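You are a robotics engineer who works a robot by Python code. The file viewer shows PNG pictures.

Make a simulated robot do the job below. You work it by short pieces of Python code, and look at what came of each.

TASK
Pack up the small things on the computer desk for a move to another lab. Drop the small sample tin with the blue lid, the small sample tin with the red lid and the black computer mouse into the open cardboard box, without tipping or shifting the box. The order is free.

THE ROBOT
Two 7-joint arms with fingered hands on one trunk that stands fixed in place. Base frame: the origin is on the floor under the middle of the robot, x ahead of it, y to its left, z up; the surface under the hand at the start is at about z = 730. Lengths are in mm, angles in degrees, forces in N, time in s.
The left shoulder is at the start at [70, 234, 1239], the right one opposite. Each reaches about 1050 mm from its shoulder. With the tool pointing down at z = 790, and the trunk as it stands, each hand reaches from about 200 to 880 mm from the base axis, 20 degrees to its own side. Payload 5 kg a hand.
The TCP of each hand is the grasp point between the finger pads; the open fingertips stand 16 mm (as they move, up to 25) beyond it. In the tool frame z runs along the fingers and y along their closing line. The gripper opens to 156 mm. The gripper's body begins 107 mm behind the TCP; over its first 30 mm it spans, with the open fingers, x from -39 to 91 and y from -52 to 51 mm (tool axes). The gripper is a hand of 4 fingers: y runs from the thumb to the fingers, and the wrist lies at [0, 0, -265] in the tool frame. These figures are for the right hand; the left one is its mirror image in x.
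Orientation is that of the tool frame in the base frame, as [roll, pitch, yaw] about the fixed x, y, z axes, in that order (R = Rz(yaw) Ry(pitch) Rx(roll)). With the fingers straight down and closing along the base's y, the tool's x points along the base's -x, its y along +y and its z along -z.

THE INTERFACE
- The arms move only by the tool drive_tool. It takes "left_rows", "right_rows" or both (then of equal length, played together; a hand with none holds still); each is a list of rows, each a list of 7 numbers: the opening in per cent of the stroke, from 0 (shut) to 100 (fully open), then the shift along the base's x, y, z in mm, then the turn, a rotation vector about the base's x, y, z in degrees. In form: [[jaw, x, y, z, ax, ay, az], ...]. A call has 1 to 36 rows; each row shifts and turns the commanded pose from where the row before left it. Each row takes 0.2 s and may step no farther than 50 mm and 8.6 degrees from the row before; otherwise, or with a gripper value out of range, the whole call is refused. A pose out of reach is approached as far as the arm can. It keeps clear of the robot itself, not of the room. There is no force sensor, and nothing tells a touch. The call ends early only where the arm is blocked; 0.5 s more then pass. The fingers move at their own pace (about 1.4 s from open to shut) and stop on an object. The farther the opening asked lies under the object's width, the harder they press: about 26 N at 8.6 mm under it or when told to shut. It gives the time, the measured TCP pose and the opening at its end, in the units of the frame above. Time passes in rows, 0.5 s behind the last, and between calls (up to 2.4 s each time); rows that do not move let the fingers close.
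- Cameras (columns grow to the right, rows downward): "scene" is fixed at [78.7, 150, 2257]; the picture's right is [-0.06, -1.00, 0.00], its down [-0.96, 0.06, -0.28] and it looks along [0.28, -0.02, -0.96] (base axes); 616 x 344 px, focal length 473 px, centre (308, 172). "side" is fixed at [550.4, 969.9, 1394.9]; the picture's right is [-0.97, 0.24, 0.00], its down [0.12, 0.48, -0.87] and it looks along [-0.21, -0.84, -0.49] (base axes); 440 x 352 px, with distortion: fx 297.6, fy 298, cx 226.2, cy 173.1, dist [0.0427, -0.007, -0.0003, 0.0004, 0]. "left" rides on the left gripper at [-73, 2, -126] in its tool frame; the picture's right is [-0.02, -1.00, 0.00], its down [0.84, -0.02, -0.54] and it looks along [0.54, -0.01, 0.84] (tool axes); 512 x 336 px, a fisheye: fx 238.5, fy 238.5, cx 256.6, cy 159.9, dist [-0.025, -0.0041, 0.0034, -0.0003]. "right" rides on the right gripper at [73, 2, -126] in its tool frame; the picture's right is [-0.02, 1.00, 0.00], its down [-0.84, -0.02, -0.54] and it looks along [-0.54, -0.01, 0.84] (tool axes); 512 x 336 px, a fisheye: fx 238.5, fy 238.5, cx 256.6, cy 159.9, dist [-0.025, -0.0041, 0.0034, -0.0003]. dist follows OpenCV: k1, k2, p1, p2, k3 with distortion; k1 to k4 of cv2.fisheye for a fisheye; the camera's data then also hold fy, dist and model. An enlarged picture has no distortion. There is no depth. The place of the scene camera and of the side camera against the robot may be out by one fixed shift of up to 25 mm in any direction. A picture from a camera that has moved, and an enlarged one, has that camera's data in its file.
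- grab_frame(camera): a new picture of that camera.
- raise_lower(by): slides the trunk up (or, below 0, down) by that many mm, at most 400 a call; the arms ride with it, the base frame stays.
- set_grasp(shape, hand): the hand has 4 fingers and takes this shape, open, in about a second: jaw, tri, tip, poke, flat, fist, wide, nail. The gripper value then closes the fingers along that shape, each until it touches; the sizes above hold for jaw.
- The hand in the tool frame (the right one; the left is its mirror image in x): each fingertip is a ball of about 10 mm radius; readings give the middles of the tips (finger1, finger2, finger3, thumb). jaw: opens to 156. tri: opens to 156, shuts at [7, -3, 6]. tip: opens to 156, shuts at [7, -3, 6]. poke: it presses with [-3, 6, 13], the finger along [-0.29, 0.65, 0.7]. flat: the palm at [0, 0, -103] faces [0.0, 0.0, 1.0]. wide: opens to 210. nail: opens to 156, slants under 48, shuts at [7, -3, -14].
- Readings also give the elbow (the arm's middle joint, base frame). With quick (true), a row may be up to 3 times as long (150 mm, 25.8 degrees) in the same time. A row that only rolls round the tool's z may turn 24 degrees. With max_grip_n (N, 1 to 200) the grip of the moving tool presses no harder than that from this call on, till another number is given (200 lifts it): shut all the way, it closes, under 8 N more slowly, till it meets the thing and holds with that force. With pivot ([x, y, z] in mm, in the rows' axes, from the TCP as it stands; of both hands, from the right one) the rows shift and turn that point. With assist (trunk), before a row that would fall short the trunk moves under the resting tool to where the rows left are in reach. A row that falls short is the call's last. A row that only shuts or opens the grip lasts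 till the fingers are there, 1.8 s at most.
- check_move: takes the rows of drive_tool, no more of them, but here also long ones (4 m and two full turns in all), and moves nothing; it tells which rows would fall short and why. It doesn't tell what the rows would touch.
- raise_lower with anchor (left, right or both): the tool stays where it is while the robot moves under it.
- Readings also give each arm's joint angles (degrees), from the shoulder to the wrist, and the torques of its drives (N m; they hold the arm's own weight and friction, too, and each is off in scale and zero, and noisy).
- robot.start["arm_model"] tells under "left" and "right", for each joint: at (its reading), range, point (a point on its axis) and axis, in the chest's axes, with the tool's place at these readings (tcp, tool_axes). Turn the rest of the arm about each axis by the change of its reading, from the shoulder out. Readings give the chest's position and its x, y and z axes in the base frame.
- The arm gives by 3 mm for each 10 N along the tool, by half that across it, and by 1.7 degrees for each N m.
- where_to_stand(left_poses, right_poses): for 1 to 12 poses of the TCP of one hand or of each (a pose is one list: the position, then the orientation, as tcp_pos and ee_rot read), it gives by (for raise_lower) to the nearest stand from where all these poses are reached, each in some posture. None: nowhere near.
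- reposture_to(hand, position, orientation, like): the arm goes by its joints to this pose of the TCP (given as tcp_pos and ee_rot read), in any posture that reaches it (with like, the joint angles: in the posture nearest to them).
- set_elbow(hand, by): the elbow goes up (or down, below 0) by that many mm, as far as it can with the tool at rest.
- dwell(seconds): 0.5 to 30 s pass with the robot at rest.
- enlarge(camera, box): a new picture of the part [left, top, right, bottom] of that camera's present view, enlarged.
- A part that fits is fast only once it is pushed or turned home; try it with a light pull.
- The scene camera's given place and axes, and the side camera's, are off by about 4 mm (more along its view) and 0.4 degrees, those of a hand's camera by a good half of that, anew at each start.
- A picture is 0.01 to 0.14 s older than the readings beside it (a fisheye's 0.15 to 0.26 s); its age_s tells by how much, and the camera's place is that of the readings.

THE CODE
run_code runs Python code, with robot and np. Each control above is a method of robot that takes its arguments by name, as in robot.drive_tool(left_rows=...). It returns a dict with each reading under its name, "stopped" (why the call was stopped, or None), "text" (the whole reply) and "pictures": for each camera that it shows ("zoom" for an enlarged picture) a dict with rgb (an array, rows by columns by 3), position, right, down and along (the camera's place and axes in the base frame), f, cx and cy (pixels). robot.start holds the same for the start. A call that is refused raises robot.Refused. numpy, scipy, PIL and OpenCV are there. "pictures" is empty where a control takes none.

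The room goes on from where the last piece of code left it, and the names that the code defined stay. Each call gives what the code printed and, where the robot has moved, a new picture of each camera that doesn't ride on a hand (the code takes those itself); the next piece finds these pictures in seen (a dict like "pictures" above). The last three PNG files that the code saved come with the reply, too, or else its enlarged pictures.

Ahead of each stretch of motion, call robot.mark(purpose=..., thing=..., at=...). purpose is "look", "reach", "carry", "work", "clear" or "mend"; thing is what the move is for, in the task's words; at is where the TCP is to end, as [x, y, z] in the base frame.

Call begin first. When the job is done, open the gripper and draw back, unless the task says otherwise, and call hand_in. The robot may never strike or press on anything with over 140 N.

Request:
begin()

```text
The code runs in /workdir/runs/start0.
t: 0.0
left_tcp_pos: [469.9, 513.3, 1261.3]
left_ee_rot: [-180.0, 0.0, 179.9]
left_grip_width: 155.8
left_shape: jaw
left_fingertips: [[-22.2, 87.8, 5.9], [22.6, 87.4, 6.4], [22.1, -87.3, 5.5], [-22.1, -87.7, 6.2]]
left_joint angles: [13.9, 122.4, -4.0, 89.0, -58.2, 101.0, -93.0]
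left_joint torques: [9.89, 19.3, 11.84, -8.09, 1.28, 0.09, -0.2]
left_elbow: [56.4, 529.1, 1429.0]
right_tcp_pos: [636.8, -54.1, 1286.1]
right_ee_rot: [-180.0, 0.0, 179.9]
right_grip_width: 156.1
right_shape: jaw
right_fingertips: [[21.8, 86.6, 6.3], [-21.7, 86.3, 5.6], [-22.6, -87.5, 5.6], [22.4, -87.1, 5.4]]
right_joint angles: [111.2, 22.5, -79.8, 61.3, -80.6, 115.2, 132.7]
right_joint torques: [28.51, -0.1, 10.97, -2.43, 0.98, 0.07, -0.07]
right_elbow: [378.6, -336.9, 1365.2]
trunk travel left (down, up): [-625.0, 315.0]
chest position: [0.1, 0.5, 1240.1]
chest axes: [[1.0, 0.0, -0.0001], [0.0, 1.0, -0.0002], [0.0001, 0.0002, 1.0]]
at 0 s; pictures: scene, side
```

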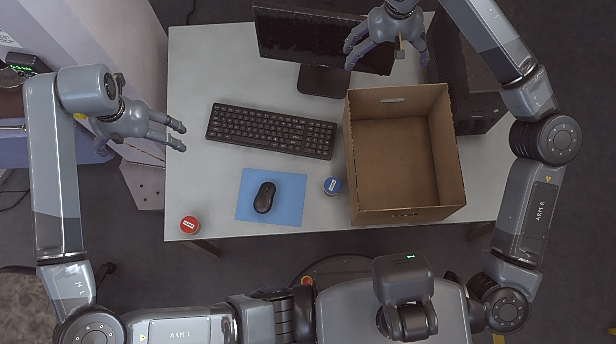

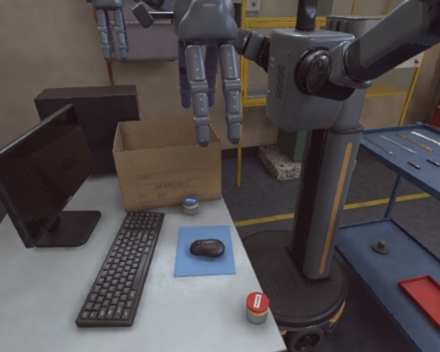

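```python
import numpy as np, cv2
from PIL import Image
print(robot.start.keys())
for k,v in robot.start['pictures'].items():
    print(k,{a:(b if a!='rgb' else b.shape) for a,b in v.items()})
Z={}
def zoom(cam,box,name):
    r=robot.enlarge(camera=cam,box=box)
    p=r['pictures']['zoom']; Z[name]=p
    Image.fromarray(p['rgb']).save(name+'.png')
    print(name,{a:(b if a!='rgb' else b.shape) for a,b in p.items()})
    return p
zoom('scene',[160,140,360,252],'s1')
zoom('scene',[320,70,500,240],'s2')
zoom('side',[150,180,300,340],'d1')
print(robot.start['arm_model'])
```

```text
dict_keys(['stopped', 'text', 't', 'left_tcp_pos', 'left_ee_rot', 'left_grip_width', 'left_shape', 'left_fingertips', 'left_joint angles', 'left_joint torques', 'left_elbow', 'right_tcp_pos', 'right_ee_rot', 'right_grip_width', 'right_shape', 'right_fingertips', 'right_joint angles', 'right_joint torques', 'right_elbow', 'trunk travel left (down, up)', 'chest position', 'chest axes', 'pictures', 'arm_model'])
scene {'position': array([  78.7,  150. , 2257. ]), 'right': array([-0.0585, -0.9983,  0.    ]), 'down': array([-0.9587,  0.0562, -0.2787]), 'along': array([ 0.2782, -0.0163, -0.9604]), 'f': 472.6, 'cx': 308.0, 'cy': 172.0, 'age_s': 0.05, 'rgb': (344, 616, 3)}
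right {'position': array([ 565.5,  -52.4, 1412.5]), 'right': array([2.290e-02, 9.997e-01, 5.000e-04]), 'down': array([ 0.8387, -0.0194,  0.5443]), 'along': array([ 0.5442, -0.012 , -0.8389]), 'f': 238.5, 'cx': 256.6, 'cy': 159.9, 'fy': 238.5, 'dist': array([-0.025 , -0.0041,  0.0034, -0.0003]), 'model': 'fisheye', 'age_s': 0.223, 'rgb': (336, 512, 3)}
left {'position': array([ 542.7,  515. , 1387.3]), 'right': array([ 0.0238, -0.9997,  0.002 ]), 'down': array([-0.8383, -0.0189,  0.5449]), 'along': array([-0.5447, -0.0146, -0.8385]), 'f': 238.5, 'cx': 256.6, 'cy': 159.9, 'fy': 238.5, 'dist': array([-0.025 , -0.0041,  0.0034, -0.0003]), 'model': 'fisheye', 'age_s': 0.259, 'rgb': (336, 512, 3)}
side {'position': array([ 550.4,  969.9, 1394.9]), 'right': array([-0.9706,  0.2408,  0.    ]), 'down': array([ 0.1186,  0.4781, -0.8703]), 'along': array([-0.2095, -0.8447, -0.4926]), 'f': 297.6, 'cx': 226.2, 'cy': 173.1, 'fy': 298.0, 'dist': array([ 0.0427, -0.007 , -0.0003,  0.0004,  0.    ]), 'model': 'radial', 'age_s': 0.049, 'rgb': (352, 440, 3)}
s1 {'position': array([  78.7,  150. , 2257. ]), 'right': array([-0.0585, -0.9983,  0.    ]), 'down': array([-0.9587,  0.0562, -0.2787]), 'along': array([ 0.2782, -0.0163, -0.9604]), 'f': 1451.5, 'cx': 455.4, 'cy': 98.3, 'age_s': 0.05, 'rgb': (344, 616, 3)}
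s2 {'position': array([  78.7,  150. , 2257. ]), 'right': array([-0.0585, -0.9983,  0.    ]), 'down': array([-0.9587,  0.0562, -0.2787]), 'along': array([ 0.2782, -0.0163, -0.9604]), 'f': 956.3, 'cx': 101.6, 'cy': 206.4, 'age_s': 0.05, 'rgb': (344, 616, 3)}
d1 {'position': array([ 550.4,  969.9, 1394.9]), 'right': array([-0.9706,  0.2408,  0.    ]), 'down': array([ 0.1186,  0.4781, -0.8703]), 'along': array([-0.2095, -0.8447, -0.4926]), 'f': 661.2, 'cx': 222.6, 'cy': -15.3, 'age_s': 0.049, 'rgb': (351, 440, 3)}
{'left': {'at': [13.87, 122.4, -3.98, 89.0, -58.21, 101.02, -93.01], 'range': [[-66.0, 170.0], [-23.0, 147.0], [-147.0, 147.0], [2.0, 144.0], [-164.0, 164.0], [-115.0, 115.0], [-172.0, 172.0]], 'point': [[69.8, 156.8, 0.1], [69.8, 233.4, 0.1], [56.3, 322.4, 55.0], [56.9, 531.3, 189.0], [184.7, 566.0, 231.8], [469.9, 513.2, 286.8], [469.9, 513.2, 231.8]], 'axis': [[0.0, -1.0, -0.0002], [0.9708, 0.0, 0.2399], [0.1286, -0.8442, -0.5204], [0.1346, 0.5347, -0.8342], [-0.9801, -0.0519, -0.1914], [-0.0529, 0.9986, 0.0001], [-0.0003, -0.0001, 1.0]], 'slides': [False, False, False, False, False, False, False], 'tcp': [470.0, 513.2, 22.2], 'tool_axes': [[-1.0, -0.0004, -0.0003], [-0.0004, 1.0, 0.0001], [0.0003, 0.0001, -1.0]]}, 'right': {'at': [111.21, 22.54, -79.77, 61.34, -80.57, 115.16, 132.68], 'range': [[-66.0, 170.0], [-23.0, 147.0], [-147.0, 147.0], [2.0, 144.0], [-164.0, 164.0], [-115.0, 115.0], [-172.0, 172.0]], 'point': [[69.8, -157.2, 0.1], [69.8, -233.8, 0.1], [160.6, -274.2, 35.3], [381.8, -338.7, 127.4], [492.0, -281.0, 189.8], [637.2, -54.8, 312.1], [637.2, -54.8, 257.1]], 'axis': [[0.0, -1.0, -0.0002], [0.3619, 0.0002, -0.9322], [0.861, -0.3833, 0.3342], [-0.4196, -0.1642, 0.8927], [0.6651, 0.6137, 0.4255], [-0.6781, 0.7349, 0.0001], [0.0002, 0.0003, -1.0]],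 'slides': [False, False, False, False, False, False, False], 'tcp': [637.2, -54.7, 47.5], 'tool_axes': [[-1.0, -0.0003, -0.0002], [-0.0003, 1.0, 0.0003], [0.0002, 0.0003, -1.0]]}}
at 0 s; pictures: s1.png, s2.png, d1.png
```

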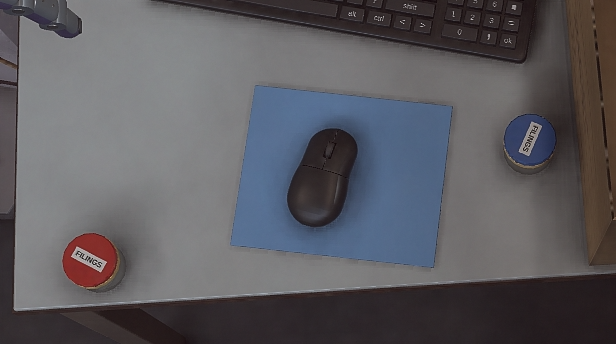

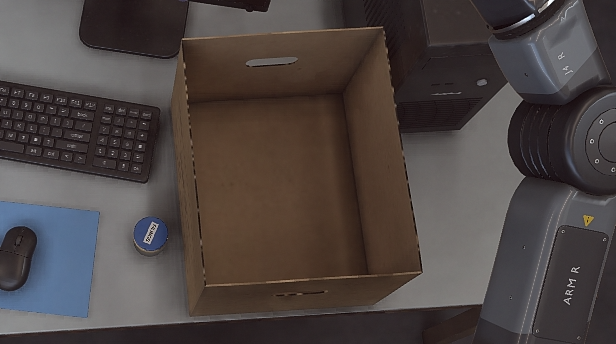

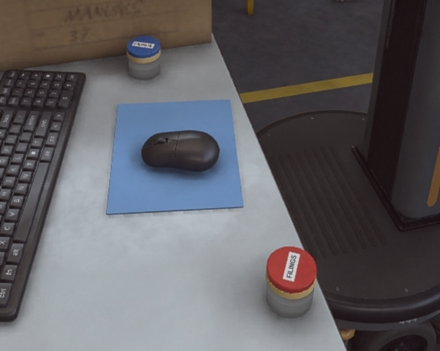

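```python
zoom('scene',[165,205,225,245],'sred')
zoom('scene',[300,165,370,205],'sblue')
zoom('scene',[225,160,315,230],'smouse')
```

```text
sred {'position': array([  78.7,  150. , 2257. ]), 'right': array([-0.0585, -0.9983,  0.    ]), 'down': array([-0.9587,  0.0562, -0.2787]), 'along': array([ 0.2782, -0.0163, -0.9604]), 'f': 4064.1, 'cx': 1279.8, 'cy': -283.8, 'age_s': 0.05, 'rgb': (344, 616, 3)}
sblue {'position': array([  78.7,  150. , 2257. ]), 'right': array([-0.0585, -0.9983,  0.    ]), 'down': array([-0.9587,  0.0562, -0.2787]), 'along': array([ 0.2782, -0.0163, -0.9604]), 'f': 4064.1, 'cx': 75.8, 'cy': 60.2, 'age_s': 0.05, 'rgb': (344, 616, 3)}
smouse {'position': array([  78.7,  150. , 2257. ]), 'right': array([-0.0585, -0.9983,  0.    ]), 'down': array([-0.9587,  0.0562, -0.2787]), 'along': array([ 0.2782, -0.0163, -0.9604]), 'f': 2322.3, 'cx': 494.7, 'cy': 59.0, 'age_s': 0.05, 'rgb': (344, 616, 3)}
at 0 s; pictures: sred.png, sblue.png, smouse.png
```

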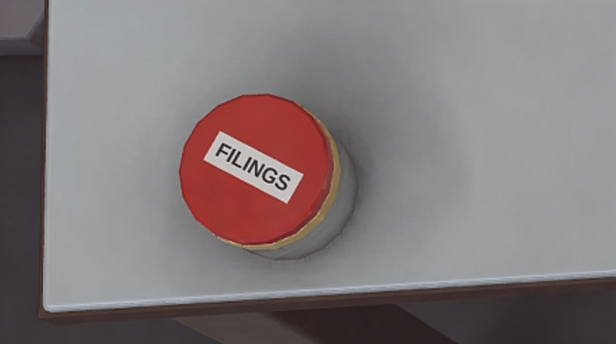

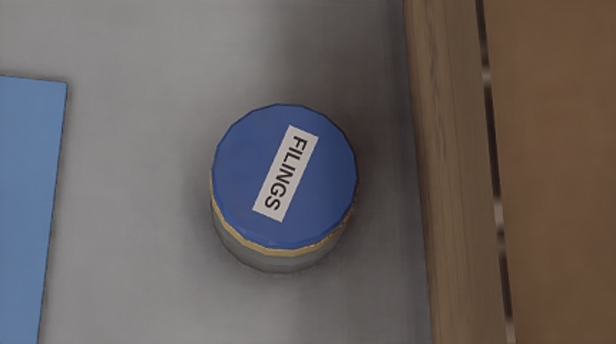

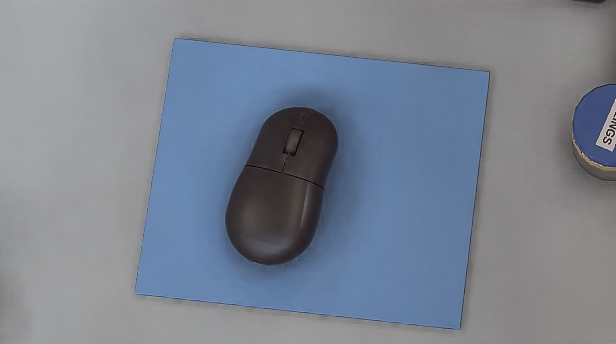

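```python
zoom('side',[225,278,295,334],'dred')
zoom('side',[155,180,230,240],'dblue')
zoom('side',[165,218,245,282],'dmouse')
```

```text
dred {'position': array([ 550.4,  969.9, 1394.9]), 'right': array([-0.9706,  0.2408,  0.    ]), 'down': array([ 0.1186,  0.4781, -0.8703]), 'along': array([-0.2095, -0.8447, -0.4926]), 'f': 1884.1, 'cx': 7.6, 'cy': -657.0, 'age_s': 0.049, 'rgb': (351, 440, 3)}
dblue {'position': array([ 550.4,  969.9, 1394.9]), 'right': array([-0.9706,  0.2408,  0.    ]), 'down': array([ 0.1186,  0.4781, -0.8703]), 'along': array([-0.2095, -0.8447, -0.4926]), 'f': 1744.7, 'cx': 417.0, 'cy': -40.3, 'age_s': 0.049, 'rgb': (351, 440, 3)}
dmouse {'position': array([ 550.4,  969.9, 1394.9]), 'right': array([-0.9706,  0.2408,  0.    ]), 'down': array([ 0.1186,  0.4781, -0.8703]), 'along': array([-0.2095, -0.8447, -0.4926]), 'f': 1640.5, 'cx': 336.4, 'cy': -246.3, 'age_s': 0.049, 'rgb': (351, 440, 3)}
at 0 s; pictures: dred.png, dblue.png, dmouse.png
```

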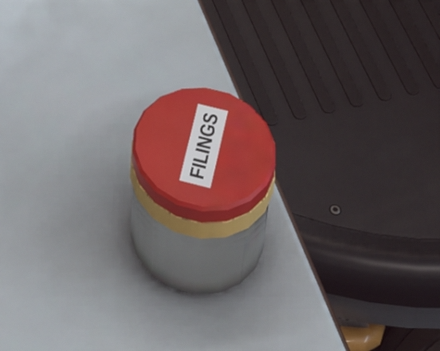

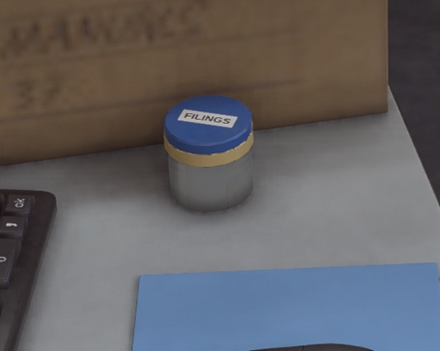

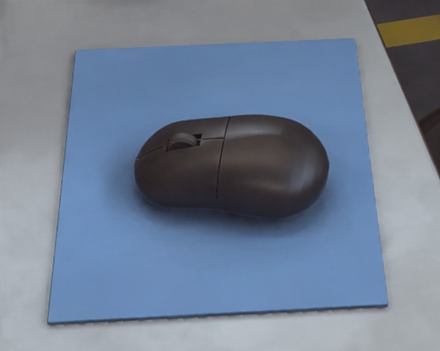

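```python
zoom('side',[95,105,245,225],'dbox')
for c in ['left','right']:
    r=robot.grab_frame(camera=c); p=r['pictures'][c]; Z[c+'0']=p
    Image.fromarray(p['rgb']).resize((1024,672),Image.LANCZOS).save(c+'0.png')
```

```text
dbox {'position': array([ 550.4,  969.9, 1394.9]), 'right': array([-0.9706,  0.2408,  0.    ]), 'down': array([ 0.1186,  0.4781, -0.8703]), 'along': array([-0.2095, -0.8447, -0.4926]), 'f': 872.9, 'cx': 383.3, 'cy': 198.8, 'age_s': 0.049, 'rgb': (351, 440, 3)}
at 0 s; pictures: dbox.png, left0.png, right0.png
```

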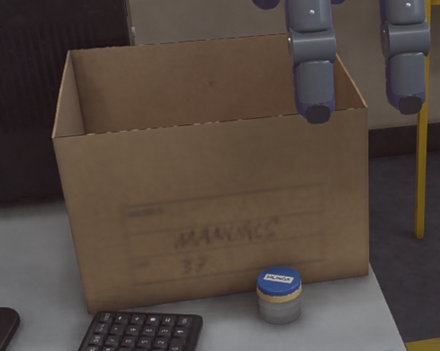

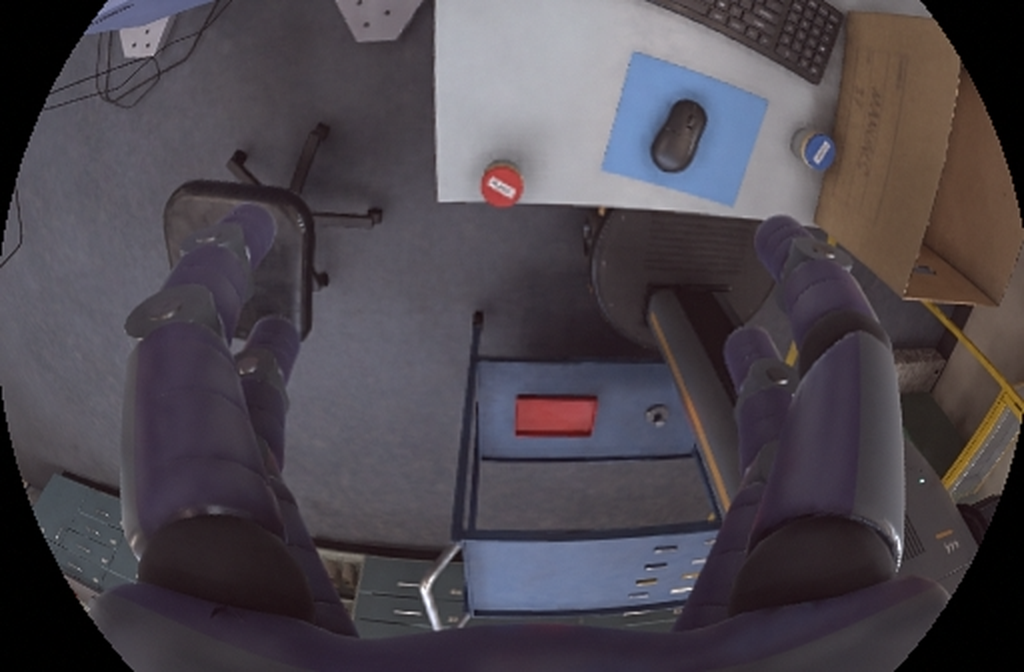

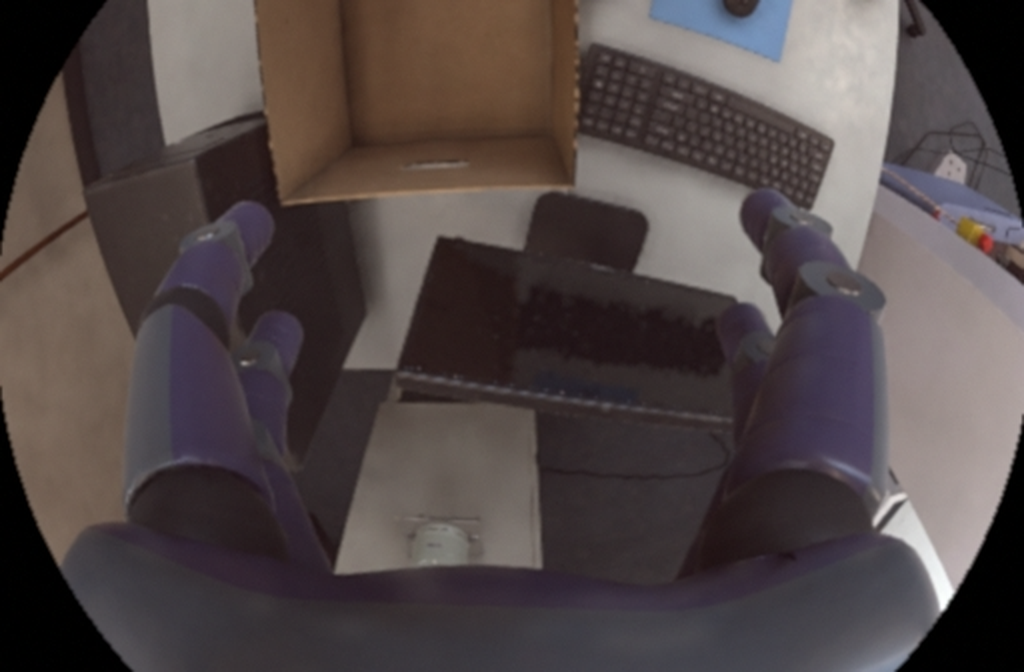

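```python
zoom('left',[205,55,295,125],'lred')
zoom('left',[290,15,400,110],'lmouse')
zoom('left',[370,35,450,125],'lblue')
```

```text
lred {'position': array([ 542.7,  515. , 1387.3]), 'right': array([ 0.0238, -0.9997,  0.002 ]), 'down': array([-0.8383, -0.0189,  0.5449]), 'along': array([-0.5447, -0.0146, -0.8385]), 'f': 1242.8, 'cx': 294.4, 'cy': 647.2, 'age_s': 0.259, 'rgb': (512, 512, 3)}
lmouse {'position': array([ 542.7,  515. , 1387.3]), 'right': array([ 0.0238, -0.9997,  0.002 ]), 'down': array([-0.8383, -0.0189,  0.5449]), 'along': array([-0.5447, -0.0146, -0.8385]), 'f': 737.6, 'cx': -105.9, 'cy': 646.9, 'age_s': 0.259, 'rgb': (512, 512, 3)}
lblue {'position': array([ 542.7,  515. , 1387.3]), 'right': array([ 0.0238, -0.9997,  0.002 ]), 'down': array([-0.8383, -0.0189,  0.5449]), 'along': array([-0.5447, -0.0146, -0.8385]), 'f': 675.0, 'cx': -353.3, 'cy': 589.6, 'age_s': 0.259, 'rgb': (512, 512, 3)}
at 0 s; pictures: lred.png, lmouse.png, lblue.png
```

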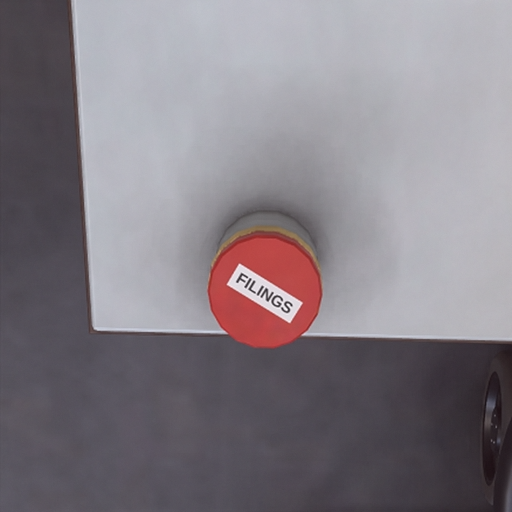

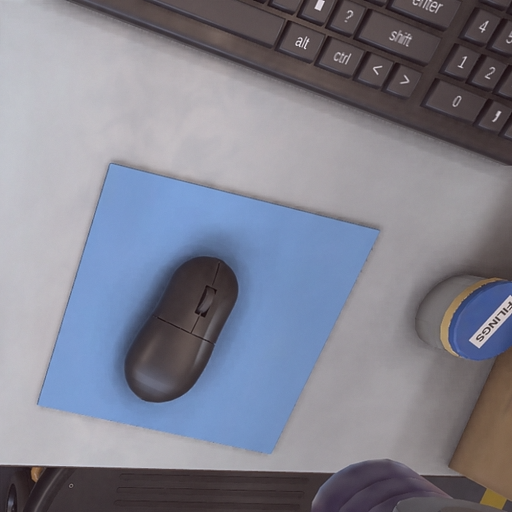

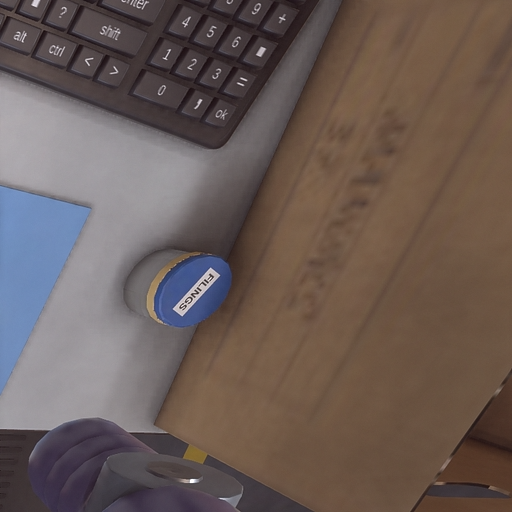

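```python
def ray(p,u,v):
    if isinstance(p,str): p=Z[p]
    if p.get('model')=='fisheye':
        K=np.array([[p['f'],0,p['cx']],[0,p['fy'],p['cy']],[0,0,1]])
        xd=(u-p['cx'])/p['f']; yd=(v-p['cy'])/p['fy']; td=np.hypot(xd,yd); k=p['dist']; t=td
        for _ in range(20): t=td/(1+k[0]*t**2+k[1]*t**4+k[2]*t**6+k[3]*t**8)
        d=p['along']*np.cos(t)+np.sin(t)*(xd*p['right']+yd*p['down'])/max(td,1e-9)
    else:
        d=p['along']+(u-p['cx'])/p['f']*p['right']+(v-p['cy'])/p.get('fy',p['f'])*p['down']
    return np.array(p['position'],float),d/np.linalg.norm(d)
def onz(p,u,v,z,sh=0):
    o,d=ray(p,u,v); o=o+sh; return o+d*(z-o[2])/d[2]
def tri(rays):
    A=np.zeros((3,3));b=np.zeros(3)
    for o,d in rays:
        M=np.eye(3)-np.outer(d,d);A+=M;b+=M@o
    x=np.linalg.solve(A,b)
    return x,[np.linalg.norm(np.cross(x-o,d)) for o,d in rays]
def proj(p,X,sh=0):
    if isinstance(p,str): p=Z[p]
    d=np.array(X,float)-p['position']-sh
    x,y,z=d@p['right'],d@p['down'],d@p['along']
    if p.get('model')=='fisheye':
        r=np.hypot(x,y);t=np.arctan2(r,z);k=p['dist'];td=t*(1+k[0]*t**2+k[1]*t**4+k[2]*t**6+k[3]*t**8)
        return np.array([p['cx']+p['f']*td*x/r,p['cy']+p['fy']*td*y/r])
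    return np.array([p['cx']+p['f']*x/z,p['cy']+p['f']*y/z])
np.set_printoptions(precision=1,suppress=True)
pts={
'red':[('sred',254.5,168),('dred',203.5,146),('lred',265.5,293)],
'blue':[('sblue',286,174),('dblue',208,119),('lblue',197,292)],
'padFL':[('smouse',174.5,38.5),('dmouse',48.5,322),('lmouse',110,163)],
'padFR':[('smouse',489.5,71.5),('dmouse',76,50),('lmouse',380,230)],
'padNR':[('smouse',460.5,329),('dmouse',355.5,38.5),('lmouse',271.5,453)],
'padNL':[('smouse',135.5,294),('dmouse',387,305),('lmouse',38.5,404)],
'wheel':[('smouse',294,141),('dmouse',182,138),('lmouse',208,301)],
'boxNLb':[('s2',190,316),('dblue',387.5,111),('lblue',156,425)],
}
for k,v in pts.items():
    R=[ray(*a) for a in v]
    print(k,'scene+side',tri(R[:2]),'| all',tri(R)[0],np.array(tri(R)[1]),'| left on 730',onz(*v[2],730), 'scene',onz(*v[0],730),'side',onz(*v[1],730))
```

```text
red scene+side (array([359.7, 515.8, 758.8]), [np.float64(0.7998231964138529), np.float64(0.7998231964137898)]) | all [357.  519.1 764.3] [5.5 3.5 7.6] | left on 730 [340.1 524.3 730. ] scene [365.8 522.4 730. ] side [350.3 495.7 730. ]
blue scene+side (array([460.7,  48. , 760.2]), [np.float64(1.9176059869142457), np.float64(1.9176059869144502)]) | all [457.8  46.9 764.9] [3.6 5.3 6.9] | left on 730 [447.7  13.8 730. ] scene [470.4  45.3 730. ] side [454.6   5.3 730. ]
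padFL scene+side (array([553.5, 345.7, 708.6]), [np.float64(1.5646120936265464), np.float64(1.5646120936268513)]) | all [552.1 346.6 709.4] [3.  0.4 2.7] | left on 730 [549.4 352.9 730. ] scene [548.5 342.6 730. ] side [552.  365.9 730. ]
padFR scene+side (array([516.3, 128.4, 709.4]), [np.float64(1.9300301370430655), np.float64(1.9300301370430013)]) | all [514.  127.5 711.9] [3.4 3.2 4.7] | left on 730 [511.  134.8 730. ] scene [512.4 128.2 730. ] side [515.6 154.8 730. ]
padNR scene+side (array([338.4, 158.4, 707.6]), [np.float64(2.0150387390752553), np.float64(2.0150387390751305)]) | all [335.  158.8 712.3] [4.5 4.5 7. ] | left on 730 [333.5 165.7 730. ] scene [336.5 157.6 730. ] side [343.6 186.  730. ]
padNL scene+side (array([376.2, 375.9, 706.3]), [np.float64(0.973474790172949), np.float64(0.9734747901730575)]) | all [373.2 377.6 710. ] [4.1 3.2 6.3] | left on 730 [372.2 383.2 730. ] scene [372.5 372.1 730. ] side [381.4 396.9 730. ]
wheel scene+side (array([466.8, 262.6, 743.2]), [np.float64(1.0463799228126887), np.float64(1.0463799228126203)]) | all [464.3 262.7 745.4] [3.  2.5 4.6] | left on 730 [457.7 255.7 730. ] scene [471.2 263.3 730. ] side [464.1 248.8 730. ]
boxNLb scene+side (array([331. ,  -8.7, 707.2]), [np.float64(2.2180521427330153), np.float64(2.2180521427330997)]) | all [327.4  -8.5 714.3] [4.6 6.8 8.8] | left on 730 [324.3  -3.  730. ] scene [329.4  -7.2 730. ] side [336.4  25.  730. ]
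at 0 s; pictures: none, as the robot has not moved
```

```python
zoom('right',[285,0,425,110],'rpad')
zoom('right',[120,0,300,115],'rbox')
zoom('left',[400,0,512,165],'lbox')
```

```text
rpad {'position': array([ 565.5,  -52.4, 1412.5]), 'right': array([0., 1., 0.]), 'down': array([ 0.8, -0. ,  0.5]), 'along': array([ 0.5, -0. , -0.8]), 'f': 508.6, 'cx': -62.1, 'cy': 582.7, 'age_s': 0.223, 'rgb': (512, 512, 3)}
rbox {'position': array([ 565.5,  -52.4, 1412.5]), 'right': array([0., 1., 0.]), 'down': array([ 0.8, -0. ,  0.5]), 'along': array([ 0.5, -0. , -0.8]), 'f': 491.2, 'cx': 402.6, 'cy': 539.0, 'age_s': 0.223, 'rgb': (512, 512, 3)}
lbox {'position': array([ 542.7,  515. , 1387.3]), 'right': array([ 0., -1.,  0.]), 'down': array([-0.8, -0. ,  0.5]), 'along': array([-0.5, -0. , -0.8]), 'f': 234.4, 'cx': 9.1, 'cy': 502.6, 'age_s': 0.259, 'rgb': (512, 512, 3)}
at 0 s; pictures: rpad.png, rbox.png, lbox.png
```

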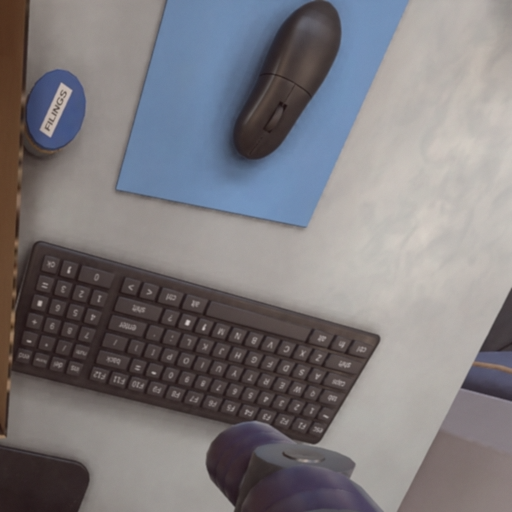

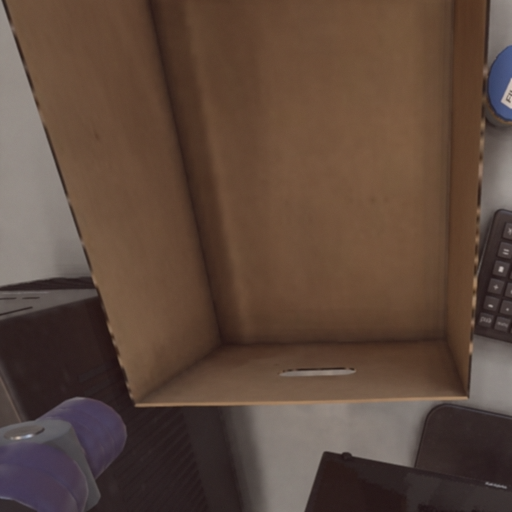

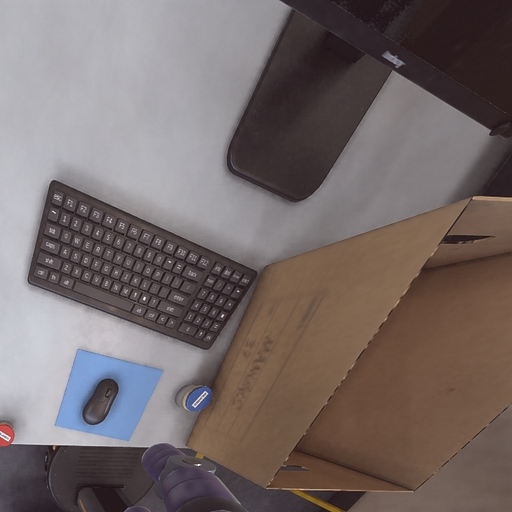

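```python
zoom('scene',[80,95,200,165],'sLf')
zoom('side',[175,90,255,154],'dLf')
zoom('scene',[335,5,445,85],'sRf')
from scipy.spatial.transform import Rotation as Rot
def Rm(rpy): return Rot.from_euler('xyz',rpy,degrees=True).as_matrix()
S=robot.start
for h,ims in (('left',['sLf','dLf']),('right',['sRf'])):
    R=Rm(S[h+'_ee_rot'])
    for t in S[h+'_fingertips']:
        X=np.array(S[h+'_tcp_pos'])+R@np.array(t)
        print(h,X,[proj(i,X) for i in ims])
```

```text
sLf {'position': array([  78.7,  150. , 2257. ]), 'right': array([-0.1, -1. ,  0. ]), 'down': array([-1. ,  0.1, -0.3]), 'along': array([ 0.3, -0. , -1. ]), 'f': 2322.3, 'cx': 1133.6, 'cy': 378.4, 'age_s': 0.05, 'rgb': (344, 616, 3)}
dLf {'position': array([ 550.4,  969.9, 1394.9]), 'right': array([-1. ,  0.2,  0. ]), 'down': array([ 0.1,  0.5, -0.9]), 'along': array([-0.2, -0.8, -0.5]), 'f': 1638.7, 'cx': 281.4, 'cy': 455.4, 'age_s': 0.049, 'rgb': (351, 440, 3)}
sRf {'position': array([  78.7,  150. , 2257. ]), 'right': array([-0.1, -1. ,  0. ]), 'down': array([-1. ,  0.1, -0.3]), 'along': array([ 0.3, -0. , -1. ]), 'f': 2032.0, 'cx': -44.6, 'cy': 718.1, 'age_s': 0.05, 'rgb': (344, 616, 3)}
left [ 492.3  601.1 1255.4] [array([103.4, 178.7]), array([146.2, 197.2])]
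left [ 447.5  600.7 1254.9] [array([ 98.2, 271. ]), array([326.3, 183.1])]
left [ 447.6  426.  1255.8] [array([482.4, 248.7]), array([188.3,   4.6])]
left [ 491.8  425.6 1255.1] [array([485.7, 158.9]), array([56.5, 14.5])]
right [ 615.2   32.5 1279.8] [array([115.5, 254.6])]
right [ 658.7   32.2 1280.5] [array([109.9, 182.1])]
right [ 659.2 -141.6 1280.5] [array([428.7, 164.5])]
right [ 614.2 -141.2 1280.7] [array([438.3, 238.3])]
at 0 s; pictures: sLf.png, dLf.png, sRf.png
```

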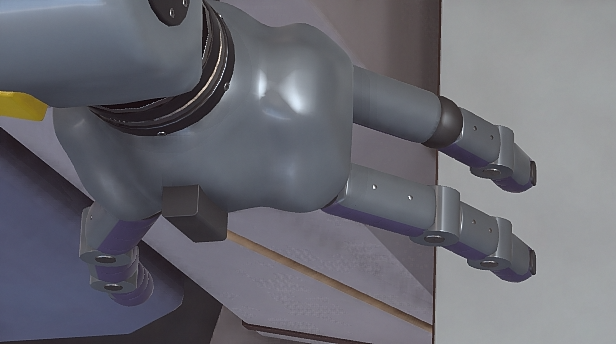

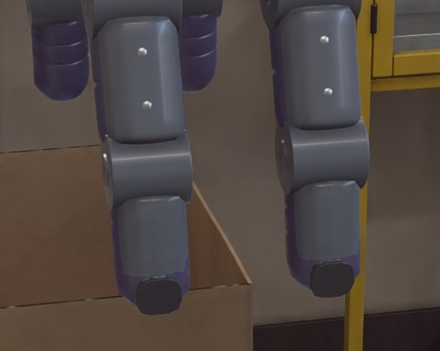

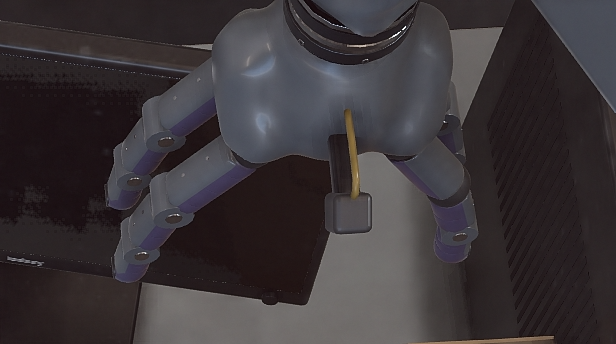

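```python
from scipy.optimize import least_squares
pts={
'red':[('sred',254.5,168),('dred',203.5,146),('lred',265.5,293)],
'blue':[('sblue',286,174),('dblue',208,119),('lblue',197,292),('rpad',56,110)],
'padFL':[('smouse',174.5,38.5),('dmouse',48.5,322),('lmouse',110,163),('rpad',306,227)],
'padFR':[('smouse',489.5,71.5),('dmouse',76,50),('lmouse',380,230),('rpad',116.5,190)],
'padNR':[('smouse',460.5,329),('dmouse',355.5,38.5),('lmouse',271.5,453)],
'padNL':[('smouse',135.5,294),('dmouse',387,305),('lmouse',38.5,404)],
'wheel':[('smouse',294,141),('dmouse',182,138),('lmouse',208,301),('rpad',277,117)],
'boxNLb':[('s2',190,316),('dblue',387.5,111),('lblue',156,425)],
'boxFLt':[('s2',182.5,39.5),('dbox',52.5,138),('rbox',469,397),('lbox',472,197)],
'boxFRt':[('s2',383.5,27.5),('dbox',69,50),('rbox',135,405)],
'boxNLt':[('s2',205,286),('dbox',367,108),('lbox',266,488)],
'boxNRt':[('s2',422,272),('lbox',414,491)],
'boxFLb':[('dbox',88,313),('lbox',264,268)],
'boxFRbi':[('s2',344,92),('rbox',222,344)],
'deskNL':[('sred',44,311),('lred',91,330)],
}
known=[([492.3,601.1,1255.4],'dLf',152,279),([447.5,600.7,1254.9],'dLf',322,263),
([447.6,426,1255.8],'sLf',514,261),([491.8,425.6,1255.1],'sLf',515,173),([447.5,600.7,1254.9],'sLf',132,283),
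([615.2,32.5,1279.8],'sRf',130,262),([658.7,32.2,1280.5],'sRf',124,191),([614.2,-141.2,1280.7],'sRf',451,245),
([491.8,425.6,1255.1],'dLf',60,76)]
cams={'s':0,'d':1,'l':2,'r':3}
names=list(pts)
def cam(n,x):
    p=dict(Z[n]); i=cams[n[0]]; c=x[3+6*i:9+6*i]
    Rr=Rot.from_rotvec(np.radians(c[3:])).as_matrix()
    p['position']=p['position']+c[:3]+(x[:3] if i<2 else 0)
    for k in('right','down','along'):p[k]=Rr@p[k]
    return p
def res(x):
    r=[]
    for j,k in enumerate(names):
        X=x[27+3*j:30+3*j]
        for n,u,v in pts[k]:
            p=cam(n,x); r+=list((proj(p,X)-[u,v])/(1.5 if n not in('s2','lbox','dbox') else 1.2))
    for X,n,u,v in known:
        r+=list((proj(cam(n,x),X)-[u,v])/5)
    r+=list(x[:3]/15)
    for i in range(4):
        c=x[3+6*i:9+6*i]; s=1 if i<2 else .6
        r+=list(c[:3]/(3*s))+list(c[3:]/(.3*s))
    return np.array(r)
x0=np.concatenate([np.zeros(27)]+[tri([ray(*a) for a in pts[k]])[0] for k in names])
sol=least_squares(res,x0); X=sol.x
np.set_printoptions(precision=2,suppress=True)
print('shift',X[:3]);print(X[3:27].reshape(4,6));print('rms',np.sqrt(np.mean(sol.fun**2)),np.abs(sol.fun).max())
P={k:X[27+3*j:30+3*j] for j,k in enumerate(names)}
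for k in P:print(k,P[k])
zoom('side',[120,0,300,144],'dLh')
```

```text
shift [ 2.77  5.27 18.61]
[[ 0.6   0.84 -3.34  0.28  0.21 -0.25]
 [-0.49 -0.63  4.09  0.08  0.26 -0.12]
 [-0.18  0.34 -1.34  0.08 -0.09  0.03]
 [ 0.02 -0.2   3.02  0.04  0.05  0.04]]
rms 0.4421124400771828 1.676273636323374
red [358.3  524.73 785.32]
blue [457.15  59.73 785.78]
padFL [550.25 355.03 733.55]
padFR [512.53 139.61 734.64]
padNR [335.9  170.11 734.1 ]
padNL [374.15 385.79 732.97]
wheel [463.88 273.01 769.09]
boxNLb [327.67   3.86 733.76]
boxFLt [698.47   3.76 982.72]
boxFRt [ 697.88 -293.52  983.95]
boxNLt [328.46   4.54 983.18]
boxNRt [ 328.62 -294.2   983.26]
boxFLb [696.39   8.57 736.28]
boxFRbi [ 694.91 -290.51  744.7 ]
deskNL [318.8  618.91 728.23]
dLh {'position': array([ 550.4,  969.9, 1394.9]), 'right': array([-0.97,  0.24,  0.  ]), 'down': array([ 0.12,  0.48, -0.87]), 'along': array([-0.21, -0.84, -0.49]), 'f': 730.9, 'cx': 259.3, 'cy': 420.1, 'age_s': 0.049, 'rgb': (351, 440, 3)}
at 0 s; pictures: dLh.png
```

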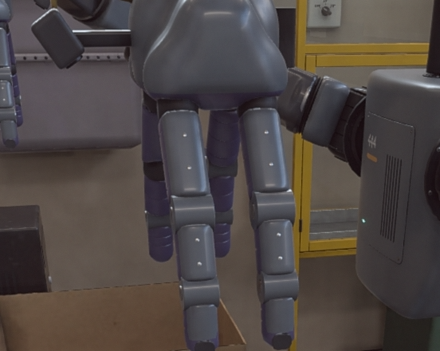

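```python
C={n:cam(n,X) for n in Z if n[0] in cams and n not in('left0','right0')}
def oz(n,u,v,z): return onz(C[n],u,v,z)
print('red dia',np.linalg.norm(oz('sred',179,168,785)-oz('sred',331,168,785)),oz('sred',255,169,785), oz('lred',265.5,292,785))
print('blue dia',np.linalg.norm(oz('sblue',212,175,785)-oz('sblue',358,175,785)),oz('sblue',285,175,785))
for nm,uv in dict(front=(304,107),rear=(266,265),wl=(226,213),wr=(315,234),sl=(245,165),sr=(324,189),fl=(260,130),fr=(338,148)).items():
    print(nm,oz('smouse',*uv,748))
print('seam top',tri([ray(C['smouse'],285,174),ray(C['dmouse'],223,142),ray(C['lmouse'],190,333)]))
print('seam L',tri([ray(C['smouse'],245,165),ray(C['dmouse'],217,199),ray(C['lmouse'],156,318)]))
for z in (1400,1450,1500,1600,1700): print('cube',z,oz('sLf',195,212,z))
for nm,uv in dict(a=(253,6),b=(391,22)).items(): print('mon',[onz(cam('s2',X)|dict(f=472.6,cx=308,cy=172),*uv,z) for z in (1100,1150)])
zoom('side',[70,0,170,80],'dRh')
zoom('scene',[0,40,170,200],'sLh')
```

```text
red dia 56.20392176274368 [357.69 524.82 785.  ] [358.85 524.59 785.  ]
blue dia 55.09982623758468 [456.93  60.23 785.  ]
front [492.03 267.04 748.  ]
rear [384.9 296.7 748. ]
wl [421.95 322.2  748.  ]
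wr [403.82 263.24 748.  ]
sl [454.17 308.39 748.  ]
sr [434.21 255.92 748.  ]
fl [477.85 297.43 748.  ]
fr [461.94 245.27 748.  ]
seam top (array([441.39, 280.35, 767.8 ]), [np.float64(0.30533224160268585), np.float64(0.6654711474546618), np.float64(0.8667493607278538)])
seam L (array([450.85, 307.27, 754.56]), [np.float64(1.719102341987013), np.float64(1.7733418749965073), np.float64(2.6395511536003933)])
cube 1400 [ 424.36  514.41 1400.  ]
cube 1450 [ 404.74  493.87 1450.  ]
cube 1500 [ 385.12  473.33 1500.  ]
cube 1600 [ 345.88  432.26 1600.  ]
cube 1700 [ 306.63  391.18 1700.  ]
mon [array([ 921.59,  266.79, 1100.  ]), array([ 885.79,  262.07, 1150.  ])]
mon [array([ 843.28, -122.2 , 1100.  ]), array([ 810.81, -110.32, 1150.  ])]
dRh {'position': array([ 550.4,  969.9, 1394.9]), 'right': array([-0.97,  0.24,  0.  ]), 'down': array([ 0.12,  0.48, -0.87]), 'along': array([-0.21, -0.84, -0.49]), 'f': 1326.4, 'cx': 686.5, 'cy': 758.8, 'age_s': 0.049, 'rgb': (351, 440, 3)}
sLh {'position': array([  78.7,  150. , 2257. ]), 'right': array([-0.06, -1.  ,  0.  ]), 'down': array([-0.96,  0.06, -0.28]), 'along': array([ 0.28, -0.02, -0.96]), 'f': 1016.0, 'cx': 662.2, 'cy': 283.8, 'age_s': 0.05, 'rgb': (344, 616, 3)}
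at 0 s; pictures: dRh.png, sLh.png
```

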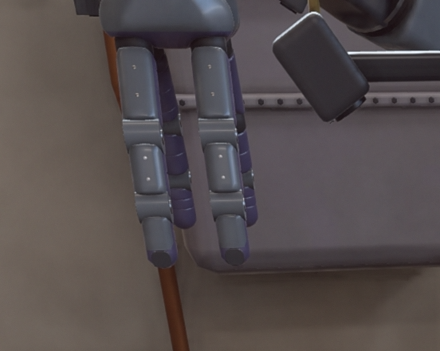

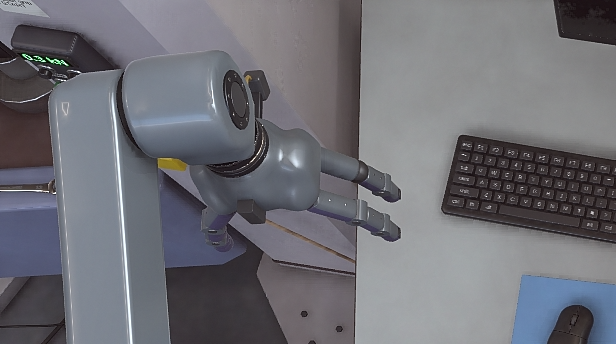

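```python
C={n:cam(n,X) for n in Z if n[0] in cams and n not in('left0','right0')}
print('wrist',proj(C['sLh'],[470,513,1526]),'j7',proj(C['sLh'],[470,513,1471]),'elbow',proj(C['sLh'],S['left_elbow']))
for nm,uv,z in (('fa outer',(49,100),1555),('fa inner',(122,100),1555),('fa tip',(90,70),1526),('hous inner',(248,100),1526),('hous front',(190,50),1526),('hous back',(190,165),1526),('fa outer2',(66,340),1500),('fa inner2',(168,340),1480)):
    print(nm,oz('sLh',*uv,z))
AM=S['arm_model']
def fk(h,q,chest=np.array([0.1,0.5,1240.1])):
    m=AM[h]; R=np.eye(3); t=np.zeros(3); Ts=[]
    for i in range(7):
        a=np.array(m['axis'][i]);a=a/np.linalg.norm(a);p=np.array(m['point'][i])
        Ri=Rot.from_rotvec(a*np.radians(q[i]-m['at'][i])).as_matrix()
        t=t+R@(p-Ri@p); R=R@Ri; Ts.append((R.copy(),t+chest))
    return Ts
def tcp(h,q):
    R,t=fk(h,q)[-1]; m=AM[h]
    return R@np.array(m['tcp'])+t, R@np.array(m['tool_axes']).T
print(tcp('left',S['left_joint angles']))
zoom('scene',[400,0,600,150],'sTow')
zoom('side',[0,70,200,260],'dTow')
```

```text
wrist [194.62 104.06] j7 [223.26 132.57] elbow [195.78 639.27]
fa outer [ 465.72  612.48 1555.  ]
fa inner [ 462.02  555.74 1555.  ]
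fa tip [ 506.11  600.24 1526.  ]
hous inner [ 470.75  470.12 1526.  ]
hous front [ 519.04  519.88 1526.  ]
hous back [ 416.96  513.29 1526.  ]
fa outer2 [ 287.03  612.98 1500.  ]
fa inner2 [ 287.11  543.12 1480.  ]
(array([ 470.14,  513.73, 1262.39]), array([[-1., -0.,  0.],
       [-0.,  1., -0.],
       [-0., -0., -1.]]))
sTow {'position': array([  78.7,  150. , 2257. ]), 'right': array([-0.06, -1.  ,  0.  ]), 'down': array([-0.96,  0.06, -0.28]), 'along': array([ 0.28, -0.02, -0.96]), 'f': 1083.8, 'cx': -90.3, 'cy': 394.5, 'age_s': 0.05, 'rgb': (344, 616, 3)}
dTow {'position': array([ 550.4,  969.9, 1394.9]), 'right': array([-0.97,  0.24,  0.  ]), 'down': array([ 0.12,  0.48, -0.87]), 'along': array([-0.21, -0.84, -0.49]), 'f': 552.6, 'cx': 413.0, 'cy': 190.0, 'age_s': 0.049, 'rgb': (351, 440, 3)}
at 0 s; pictures: sTow.png, dTow.png
```

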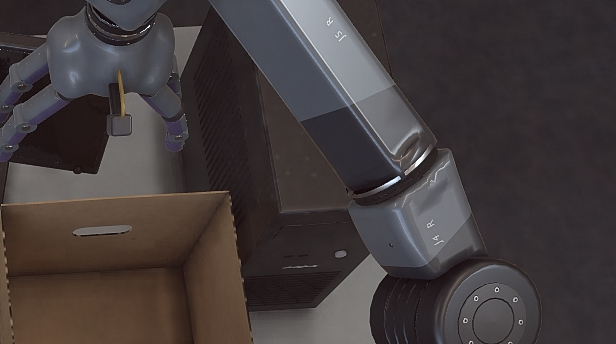

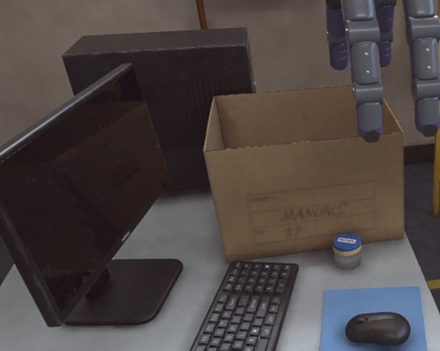

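```python
R0=np.diag([-1.,1,-1])
def Ro(az,tilt=0): return Rot.from_euler('z',az,degrees=True).as_matrix()@Rot.from_euler('y',tilt,degrees=True).as_matrix()@R0
def curve(W,rad):
    W=[np.array(w,float) for w in W]; out=[W[0]]
    for i in range(1,len(W)-1):
        a,b,c=W[i-1],W[i],W[i+1]; r=rad[i-1]; r1,r2=(r,r) if np.isscalar(r) else r
        p=b+(a-b)/np.linalg.norm(a-b)*r1; q=b+(c-b)/np.linalg.norm(c-b)*r2
        for t in np.linspace(0,1,30): out.append((1-t)**2*p+2*t*(1-t)*b+t*t*q)
    out.append(W[-1]); out=np.array(out)
    s=np.r_[0,np.cumsum(np.linalg.norm(np.diff(out,axis=0),axis=1))]
    return out,s
def prof(n,a,b):
    v=np.ones(n)
    for i in range(a): v[i]=min(v[i],(i+1)/(a+1))
    for i in range(b): v[n-1-i]=min(v[n-1-i],(i+1)/(b+1))
    return np.r_[0,np.cumsum(v)]/v.sum()
def ramp(n,i0,i1,e=2):
    f=np.zeros(n+1); f[i0:i1+1]=prof(i1-i0,e,e); f[i1:]=1; return f
def path(W,rad,o0,o1,jaw0,jaw1,n=None,vmax=46,acc=2,dec=3,orng=None,jrng=None):
    c,s=curve(W,rad)
    if n is None:
        n=3
        while np.diff(prof(n,min(acc,n),min(dec,n))).max()*s[-1]>vmax: n+=1
    f=prof(n,acc,dec)*s[-1]
    Pp=np.stack([np.interp(f,s,c[:,k]) for k in range(3)],1)
    i0,i1=orng or (0,n); i1=i1 if i1>0 else n+i1
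    g=ramp(n,i0,i1); O=np.array(o0,float)+np.outer(g,np.array(o1,float)-o0)
    j0,j1=jrng or (0,1); J=np.interp(np.arange(n+1),[j0,j1],[jaw0,jaw1])
    rows=[[float(J[i+1])]+list(map(float,Pp[i+1]-Pp[i]))+list(map(float,Rot.from_matrix(Ro(*O[i+1])@Ro(*O[i]).T).as_rotvec(degrees=True))) for i in range(n)]
    A=np.array(rows); print('n',n,'max step',np.linalg.norm(A[:,1:4],axis=1).max().round(1),'max turn',np.linalg.norm(A[:,4:],axis=1).max().round(2))
    return rows,Pp,O
def show(r,h='left'):
    print('stopped',r['stopped'],'t',r['t'])
    for k in('tcp_pos','ee_rot','grip_width','fingertips','joint angles','joint torques','elbow'): print(' ',k,r[h+'_'+k])
    print('  chest',r.get('chest position'))
L0=np.array(S['left_tcp_pos']);Rr0=np.array(S['right_tcp_pos'])
rowsL,Pp,O=path([L0,[358.3,524.7,1000],[358.3,524.7,860]],[130],(0,0),(-15,0),100,54,jrng=(0,7))
n=len(rowsL)
rowsR,_,_=path([Rr0,[530,-460,1275]],[],(0,0),(-25,0),100,100,n=n)
print(robot.check_move(left_rows=rowsL,right_rows=rowsR)['text'])
# whole plan, coarse
def coarse(poses,p0,o0):
    rows=[];p=np.array(p0,float);o=np.array(o0,float)
    for q,oo in poses:
        q=np.array(q,float);oo=np.array(oo,float)
        rows.append([50]+list(map(float,q-p))+list(map(float,Rot.from_matrix(Ro(*oo)@Ro(*o).T).as_rotvec(degrees=True))));p,o=q,oo
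    return rows
plan=[([358,525,762],(-15,0)),([370,420,1050],(-15,0)),([425,-190,1050],(-30,0)),([425,-190,768],(-30,0)),([425,-190,1040],(-60,0)),([438,282,1040],(-170,0)),([438,282,755],(-195.5,0)),([438,282,1040],(-195.5,0)),([535,-160,1040],(-245,0)),([535,-160,757],(-245,0))]
cl=coarse(plan,L0,(0,0)); cr=[[100,-107,-406,-11,0,0,-25]]+[[100,0,0,0,0,0,0]]*(len(cl)-1)
print(robot.check_move(left_rows=cl,right_rows=cr)['text'])
```

```text
n 12 max step 44.3 max turn 1.5
n 12 max step 44.2 max turn 2.5
every row is in reach
left fingertips at the last pose, as now bent (base frame): [[403.0, 604.0, 854.0], [360.0, 616.0, 854.0], [315.0, 446.0, 854.0], [357.0, 434.0, 854.0]]
right fingertips at the last pose, as now bent (base frame): [[548.0, -372.0, 1269.0], [588.0, -391.0, 1269.0], [514.0, -548.0, 1269.0], [474.0, -530.0, 1269.0]]
left hand would fall short: row 3, 4, 5, 6, 7, 8, 9, 10 (row 3: joint 1, 2 at its end (1 is at the shoulder); short by 171.0 mm and 4.0 degrees; another posture of the arm reaches the last pose; with assist the robot looks for a place from which the rows are in reach)
left fingertips at the last pose, as now bent (base frame): [[446.0, -177.0, 751.0], [465.0, -217.0, 751.0], [624.0, -143.0, 751.0], [606.0, -103.0, 751.0]]
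right fingertips at the last pose, as now bent (base frame): [[547.0, -372.0, 1270.0], [587.0, -391.0, 1270.0], [514.0, -549.0, 1270.0], [474.0, -530.0, 1270.0]]
at 0 s; pictures: scene, side
```

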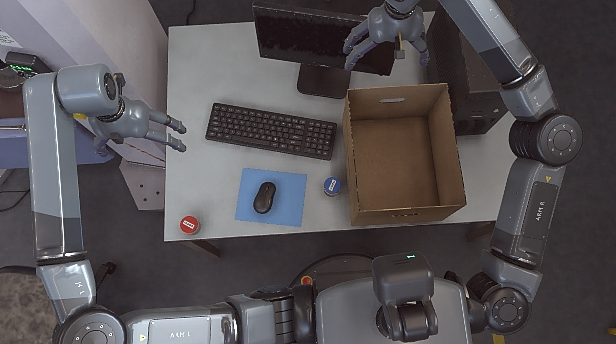

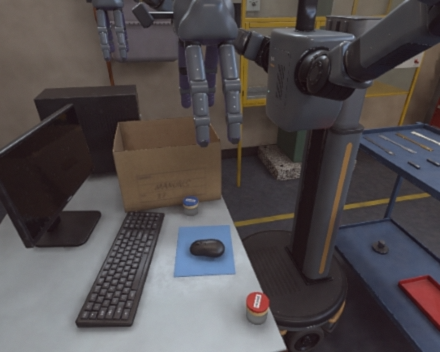

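```python
def ik(h,p,R,q0,chest=np.array([0.1,0.5,1240.1]),fix=None,w=0.02):
    rg=np.array(AM[h]['range'],float)
    def f(q):
        Rt,t=fk(h,q,chest)[-1]; m=AM[h]
        pp=Rt@np.array(m['tcp'])+t; RR=Rt@np.array(m['tool_axes']).T
        e=np.r_[pp-p,Rot.from_matrix(RR@R.T).as_rotvec(degrees=True)*4,(q-q0)*w]
        return e
    s=least_squares(f,np.clip(q0,rg[:,0]+1e-3,rg[:,1]-1e-3),bounds=(rg[:,0],rg[:,1]))
    return s.x,np.linalg.norm(s.fun[:6])
def elbow(h,q,chest=np.array([0.1,0.5,1240.1])):
    R,t=fk(h,q,chest)[2]; return R@np.array(AM[h]['point'][3])+t
rng=np.random.default_rng(0); rg=np.array(AM['left']['range'])
np.set_printoptions(precision=0,suppress=True)
def sols(p,o,h='left',N=25,chest=np.array([0.1,0.5,1240.1])):
    out=[]
    for i in range(N):
        q0=rng.uniform(rg[:,0],rg[:,1]); q,e=ik(h,np.array(p,float),Ro(*o),q0,chest)
        if e<1: out.append((q,elbow(h,q,chest)))
    out.sort(key=lambda a:a[1][2])
    print(p,o,len(out))
    for q,e in out[::max(1,len(out)//7)]: print('   ',q,e)
sols([425,-190,1050],(-30,0));sols([425,-190,768],(-30,0));sols([358,525,762],(-15,0));sols([535,-160,1040],(-245,0))
```

```text
[425, -190, 1050] (-30, 0) 3
    [ 92.   5. -82.  89. -88.  98. -35.] [ 423.  230. 1255.]
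    [105.   5. -95.  90. -75.  87. -37.] [ 411.  234. 1331.]
    [ 129.    2. -106.  107.  126.  -68.  153.] [ 350.  214. 1454.]
[425, -190, 768] (-30, 0) 15
    [  10.  -16.  -55.   92.   -1. -110.  117.] [144. 113. 917.]
    [   2.  -23.  -49.   90.  -14. -109.  108.] [105.  74. 928.]
    [  43.    3.  -69.   85. -139.   99.  -51.] [320. 221. 991.]
    [ 59.   6. -94. 101.  59. -89. 156.] [ 372.  240. 1057.]
    [  74.    3. -100.   82. -105.   77.  -38.] [ 407.  221. 1135.]
    [  78.    4. -109.  102.   74.  -74.  162.] [ 413.  225. 1159.]
    [  88.   -2. -115.   82.  -89.   65.  -36.] [ 420.  194. 1212.]
    [ 118.  -23. -135.  101.  120.  -35.  156.] [ 358.   75. 1369.]
[358, 525, 762] (-15, 0) 22
    [   8.  -13.   44.  116.  -16. -112.   25.] [143. 177. 900.]
    [  27.  -23.   60.  113.  -36. -104.    8.] [237. 124. 949.]
    [ 79. -23. 108. 109. -72. -72. -15.] [ 397.  125. 1163.]
    [  70.  108. -107.  127.   72.  -58.   99.] [  -6.  578. 1258.]
    [115.   1. 139. 128.  98.  37. 135.] [ 398.  259. 1367.]
    [ 122.   11.  147.  110. -122.  -26.   -8.] [ 373.  321. 1399.]
    [-33. 139. -31. 127. 104. -12. 102.] [ 230.  478. 1439.]
    [-40. 147. -26. 125. 137.  -8.  77.] [ 275.  438. 1442.]
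[535, -160, 1040] (-245, 0) 13
    [  70.    2.  -65.   96.   71. -115.  -69.] [ 407.  219. 1135.]
    [  71.    1.  -58.   78. -118.  115.   90.] [ 408.  210. 1140.]
    [  83.    5.  -73.   77. -101.  104.   94.] [ 421.  236. 1205.]
    [ 84.   6. -75.  77. -99. 103.  94.] [ 422.  239. 1214.]
    [ 90.   7. -81.  77. -92.  98.  95.] [ 423.  244. 1244.]
    [ 94.   9. -86.  97.  95. -94. -67.] [ 421.  258. 1270.]
    [ 105.    7. -100.   77.  -74.   86.   93.] [ 412.  245. 1326.]
    [ 106.    7. -101.   77.  -73.   85.   93.] [ 411.  245. 1329.]
    [ 113.    7. -102.   96.  112.  -80.  -70.] [ 398.  247. 1370.]
    [ 114.    5. -110.   78.  -63.   79.   91.] [ 397.  236. 1372.]
    [ 120.    3. -118.   79.  -54.   74.   88.] [ 383.  224. 1404.]
    [ 145.  -14. -147.   85.  -10.   58.   65.] [ 286.  130. 1499.]
    [ 145.  -14. -147.   85.  -10.   58.   65.] [ 286.  130. 1499.]
at 0 s; pictures: none, as the robot has not moved
```

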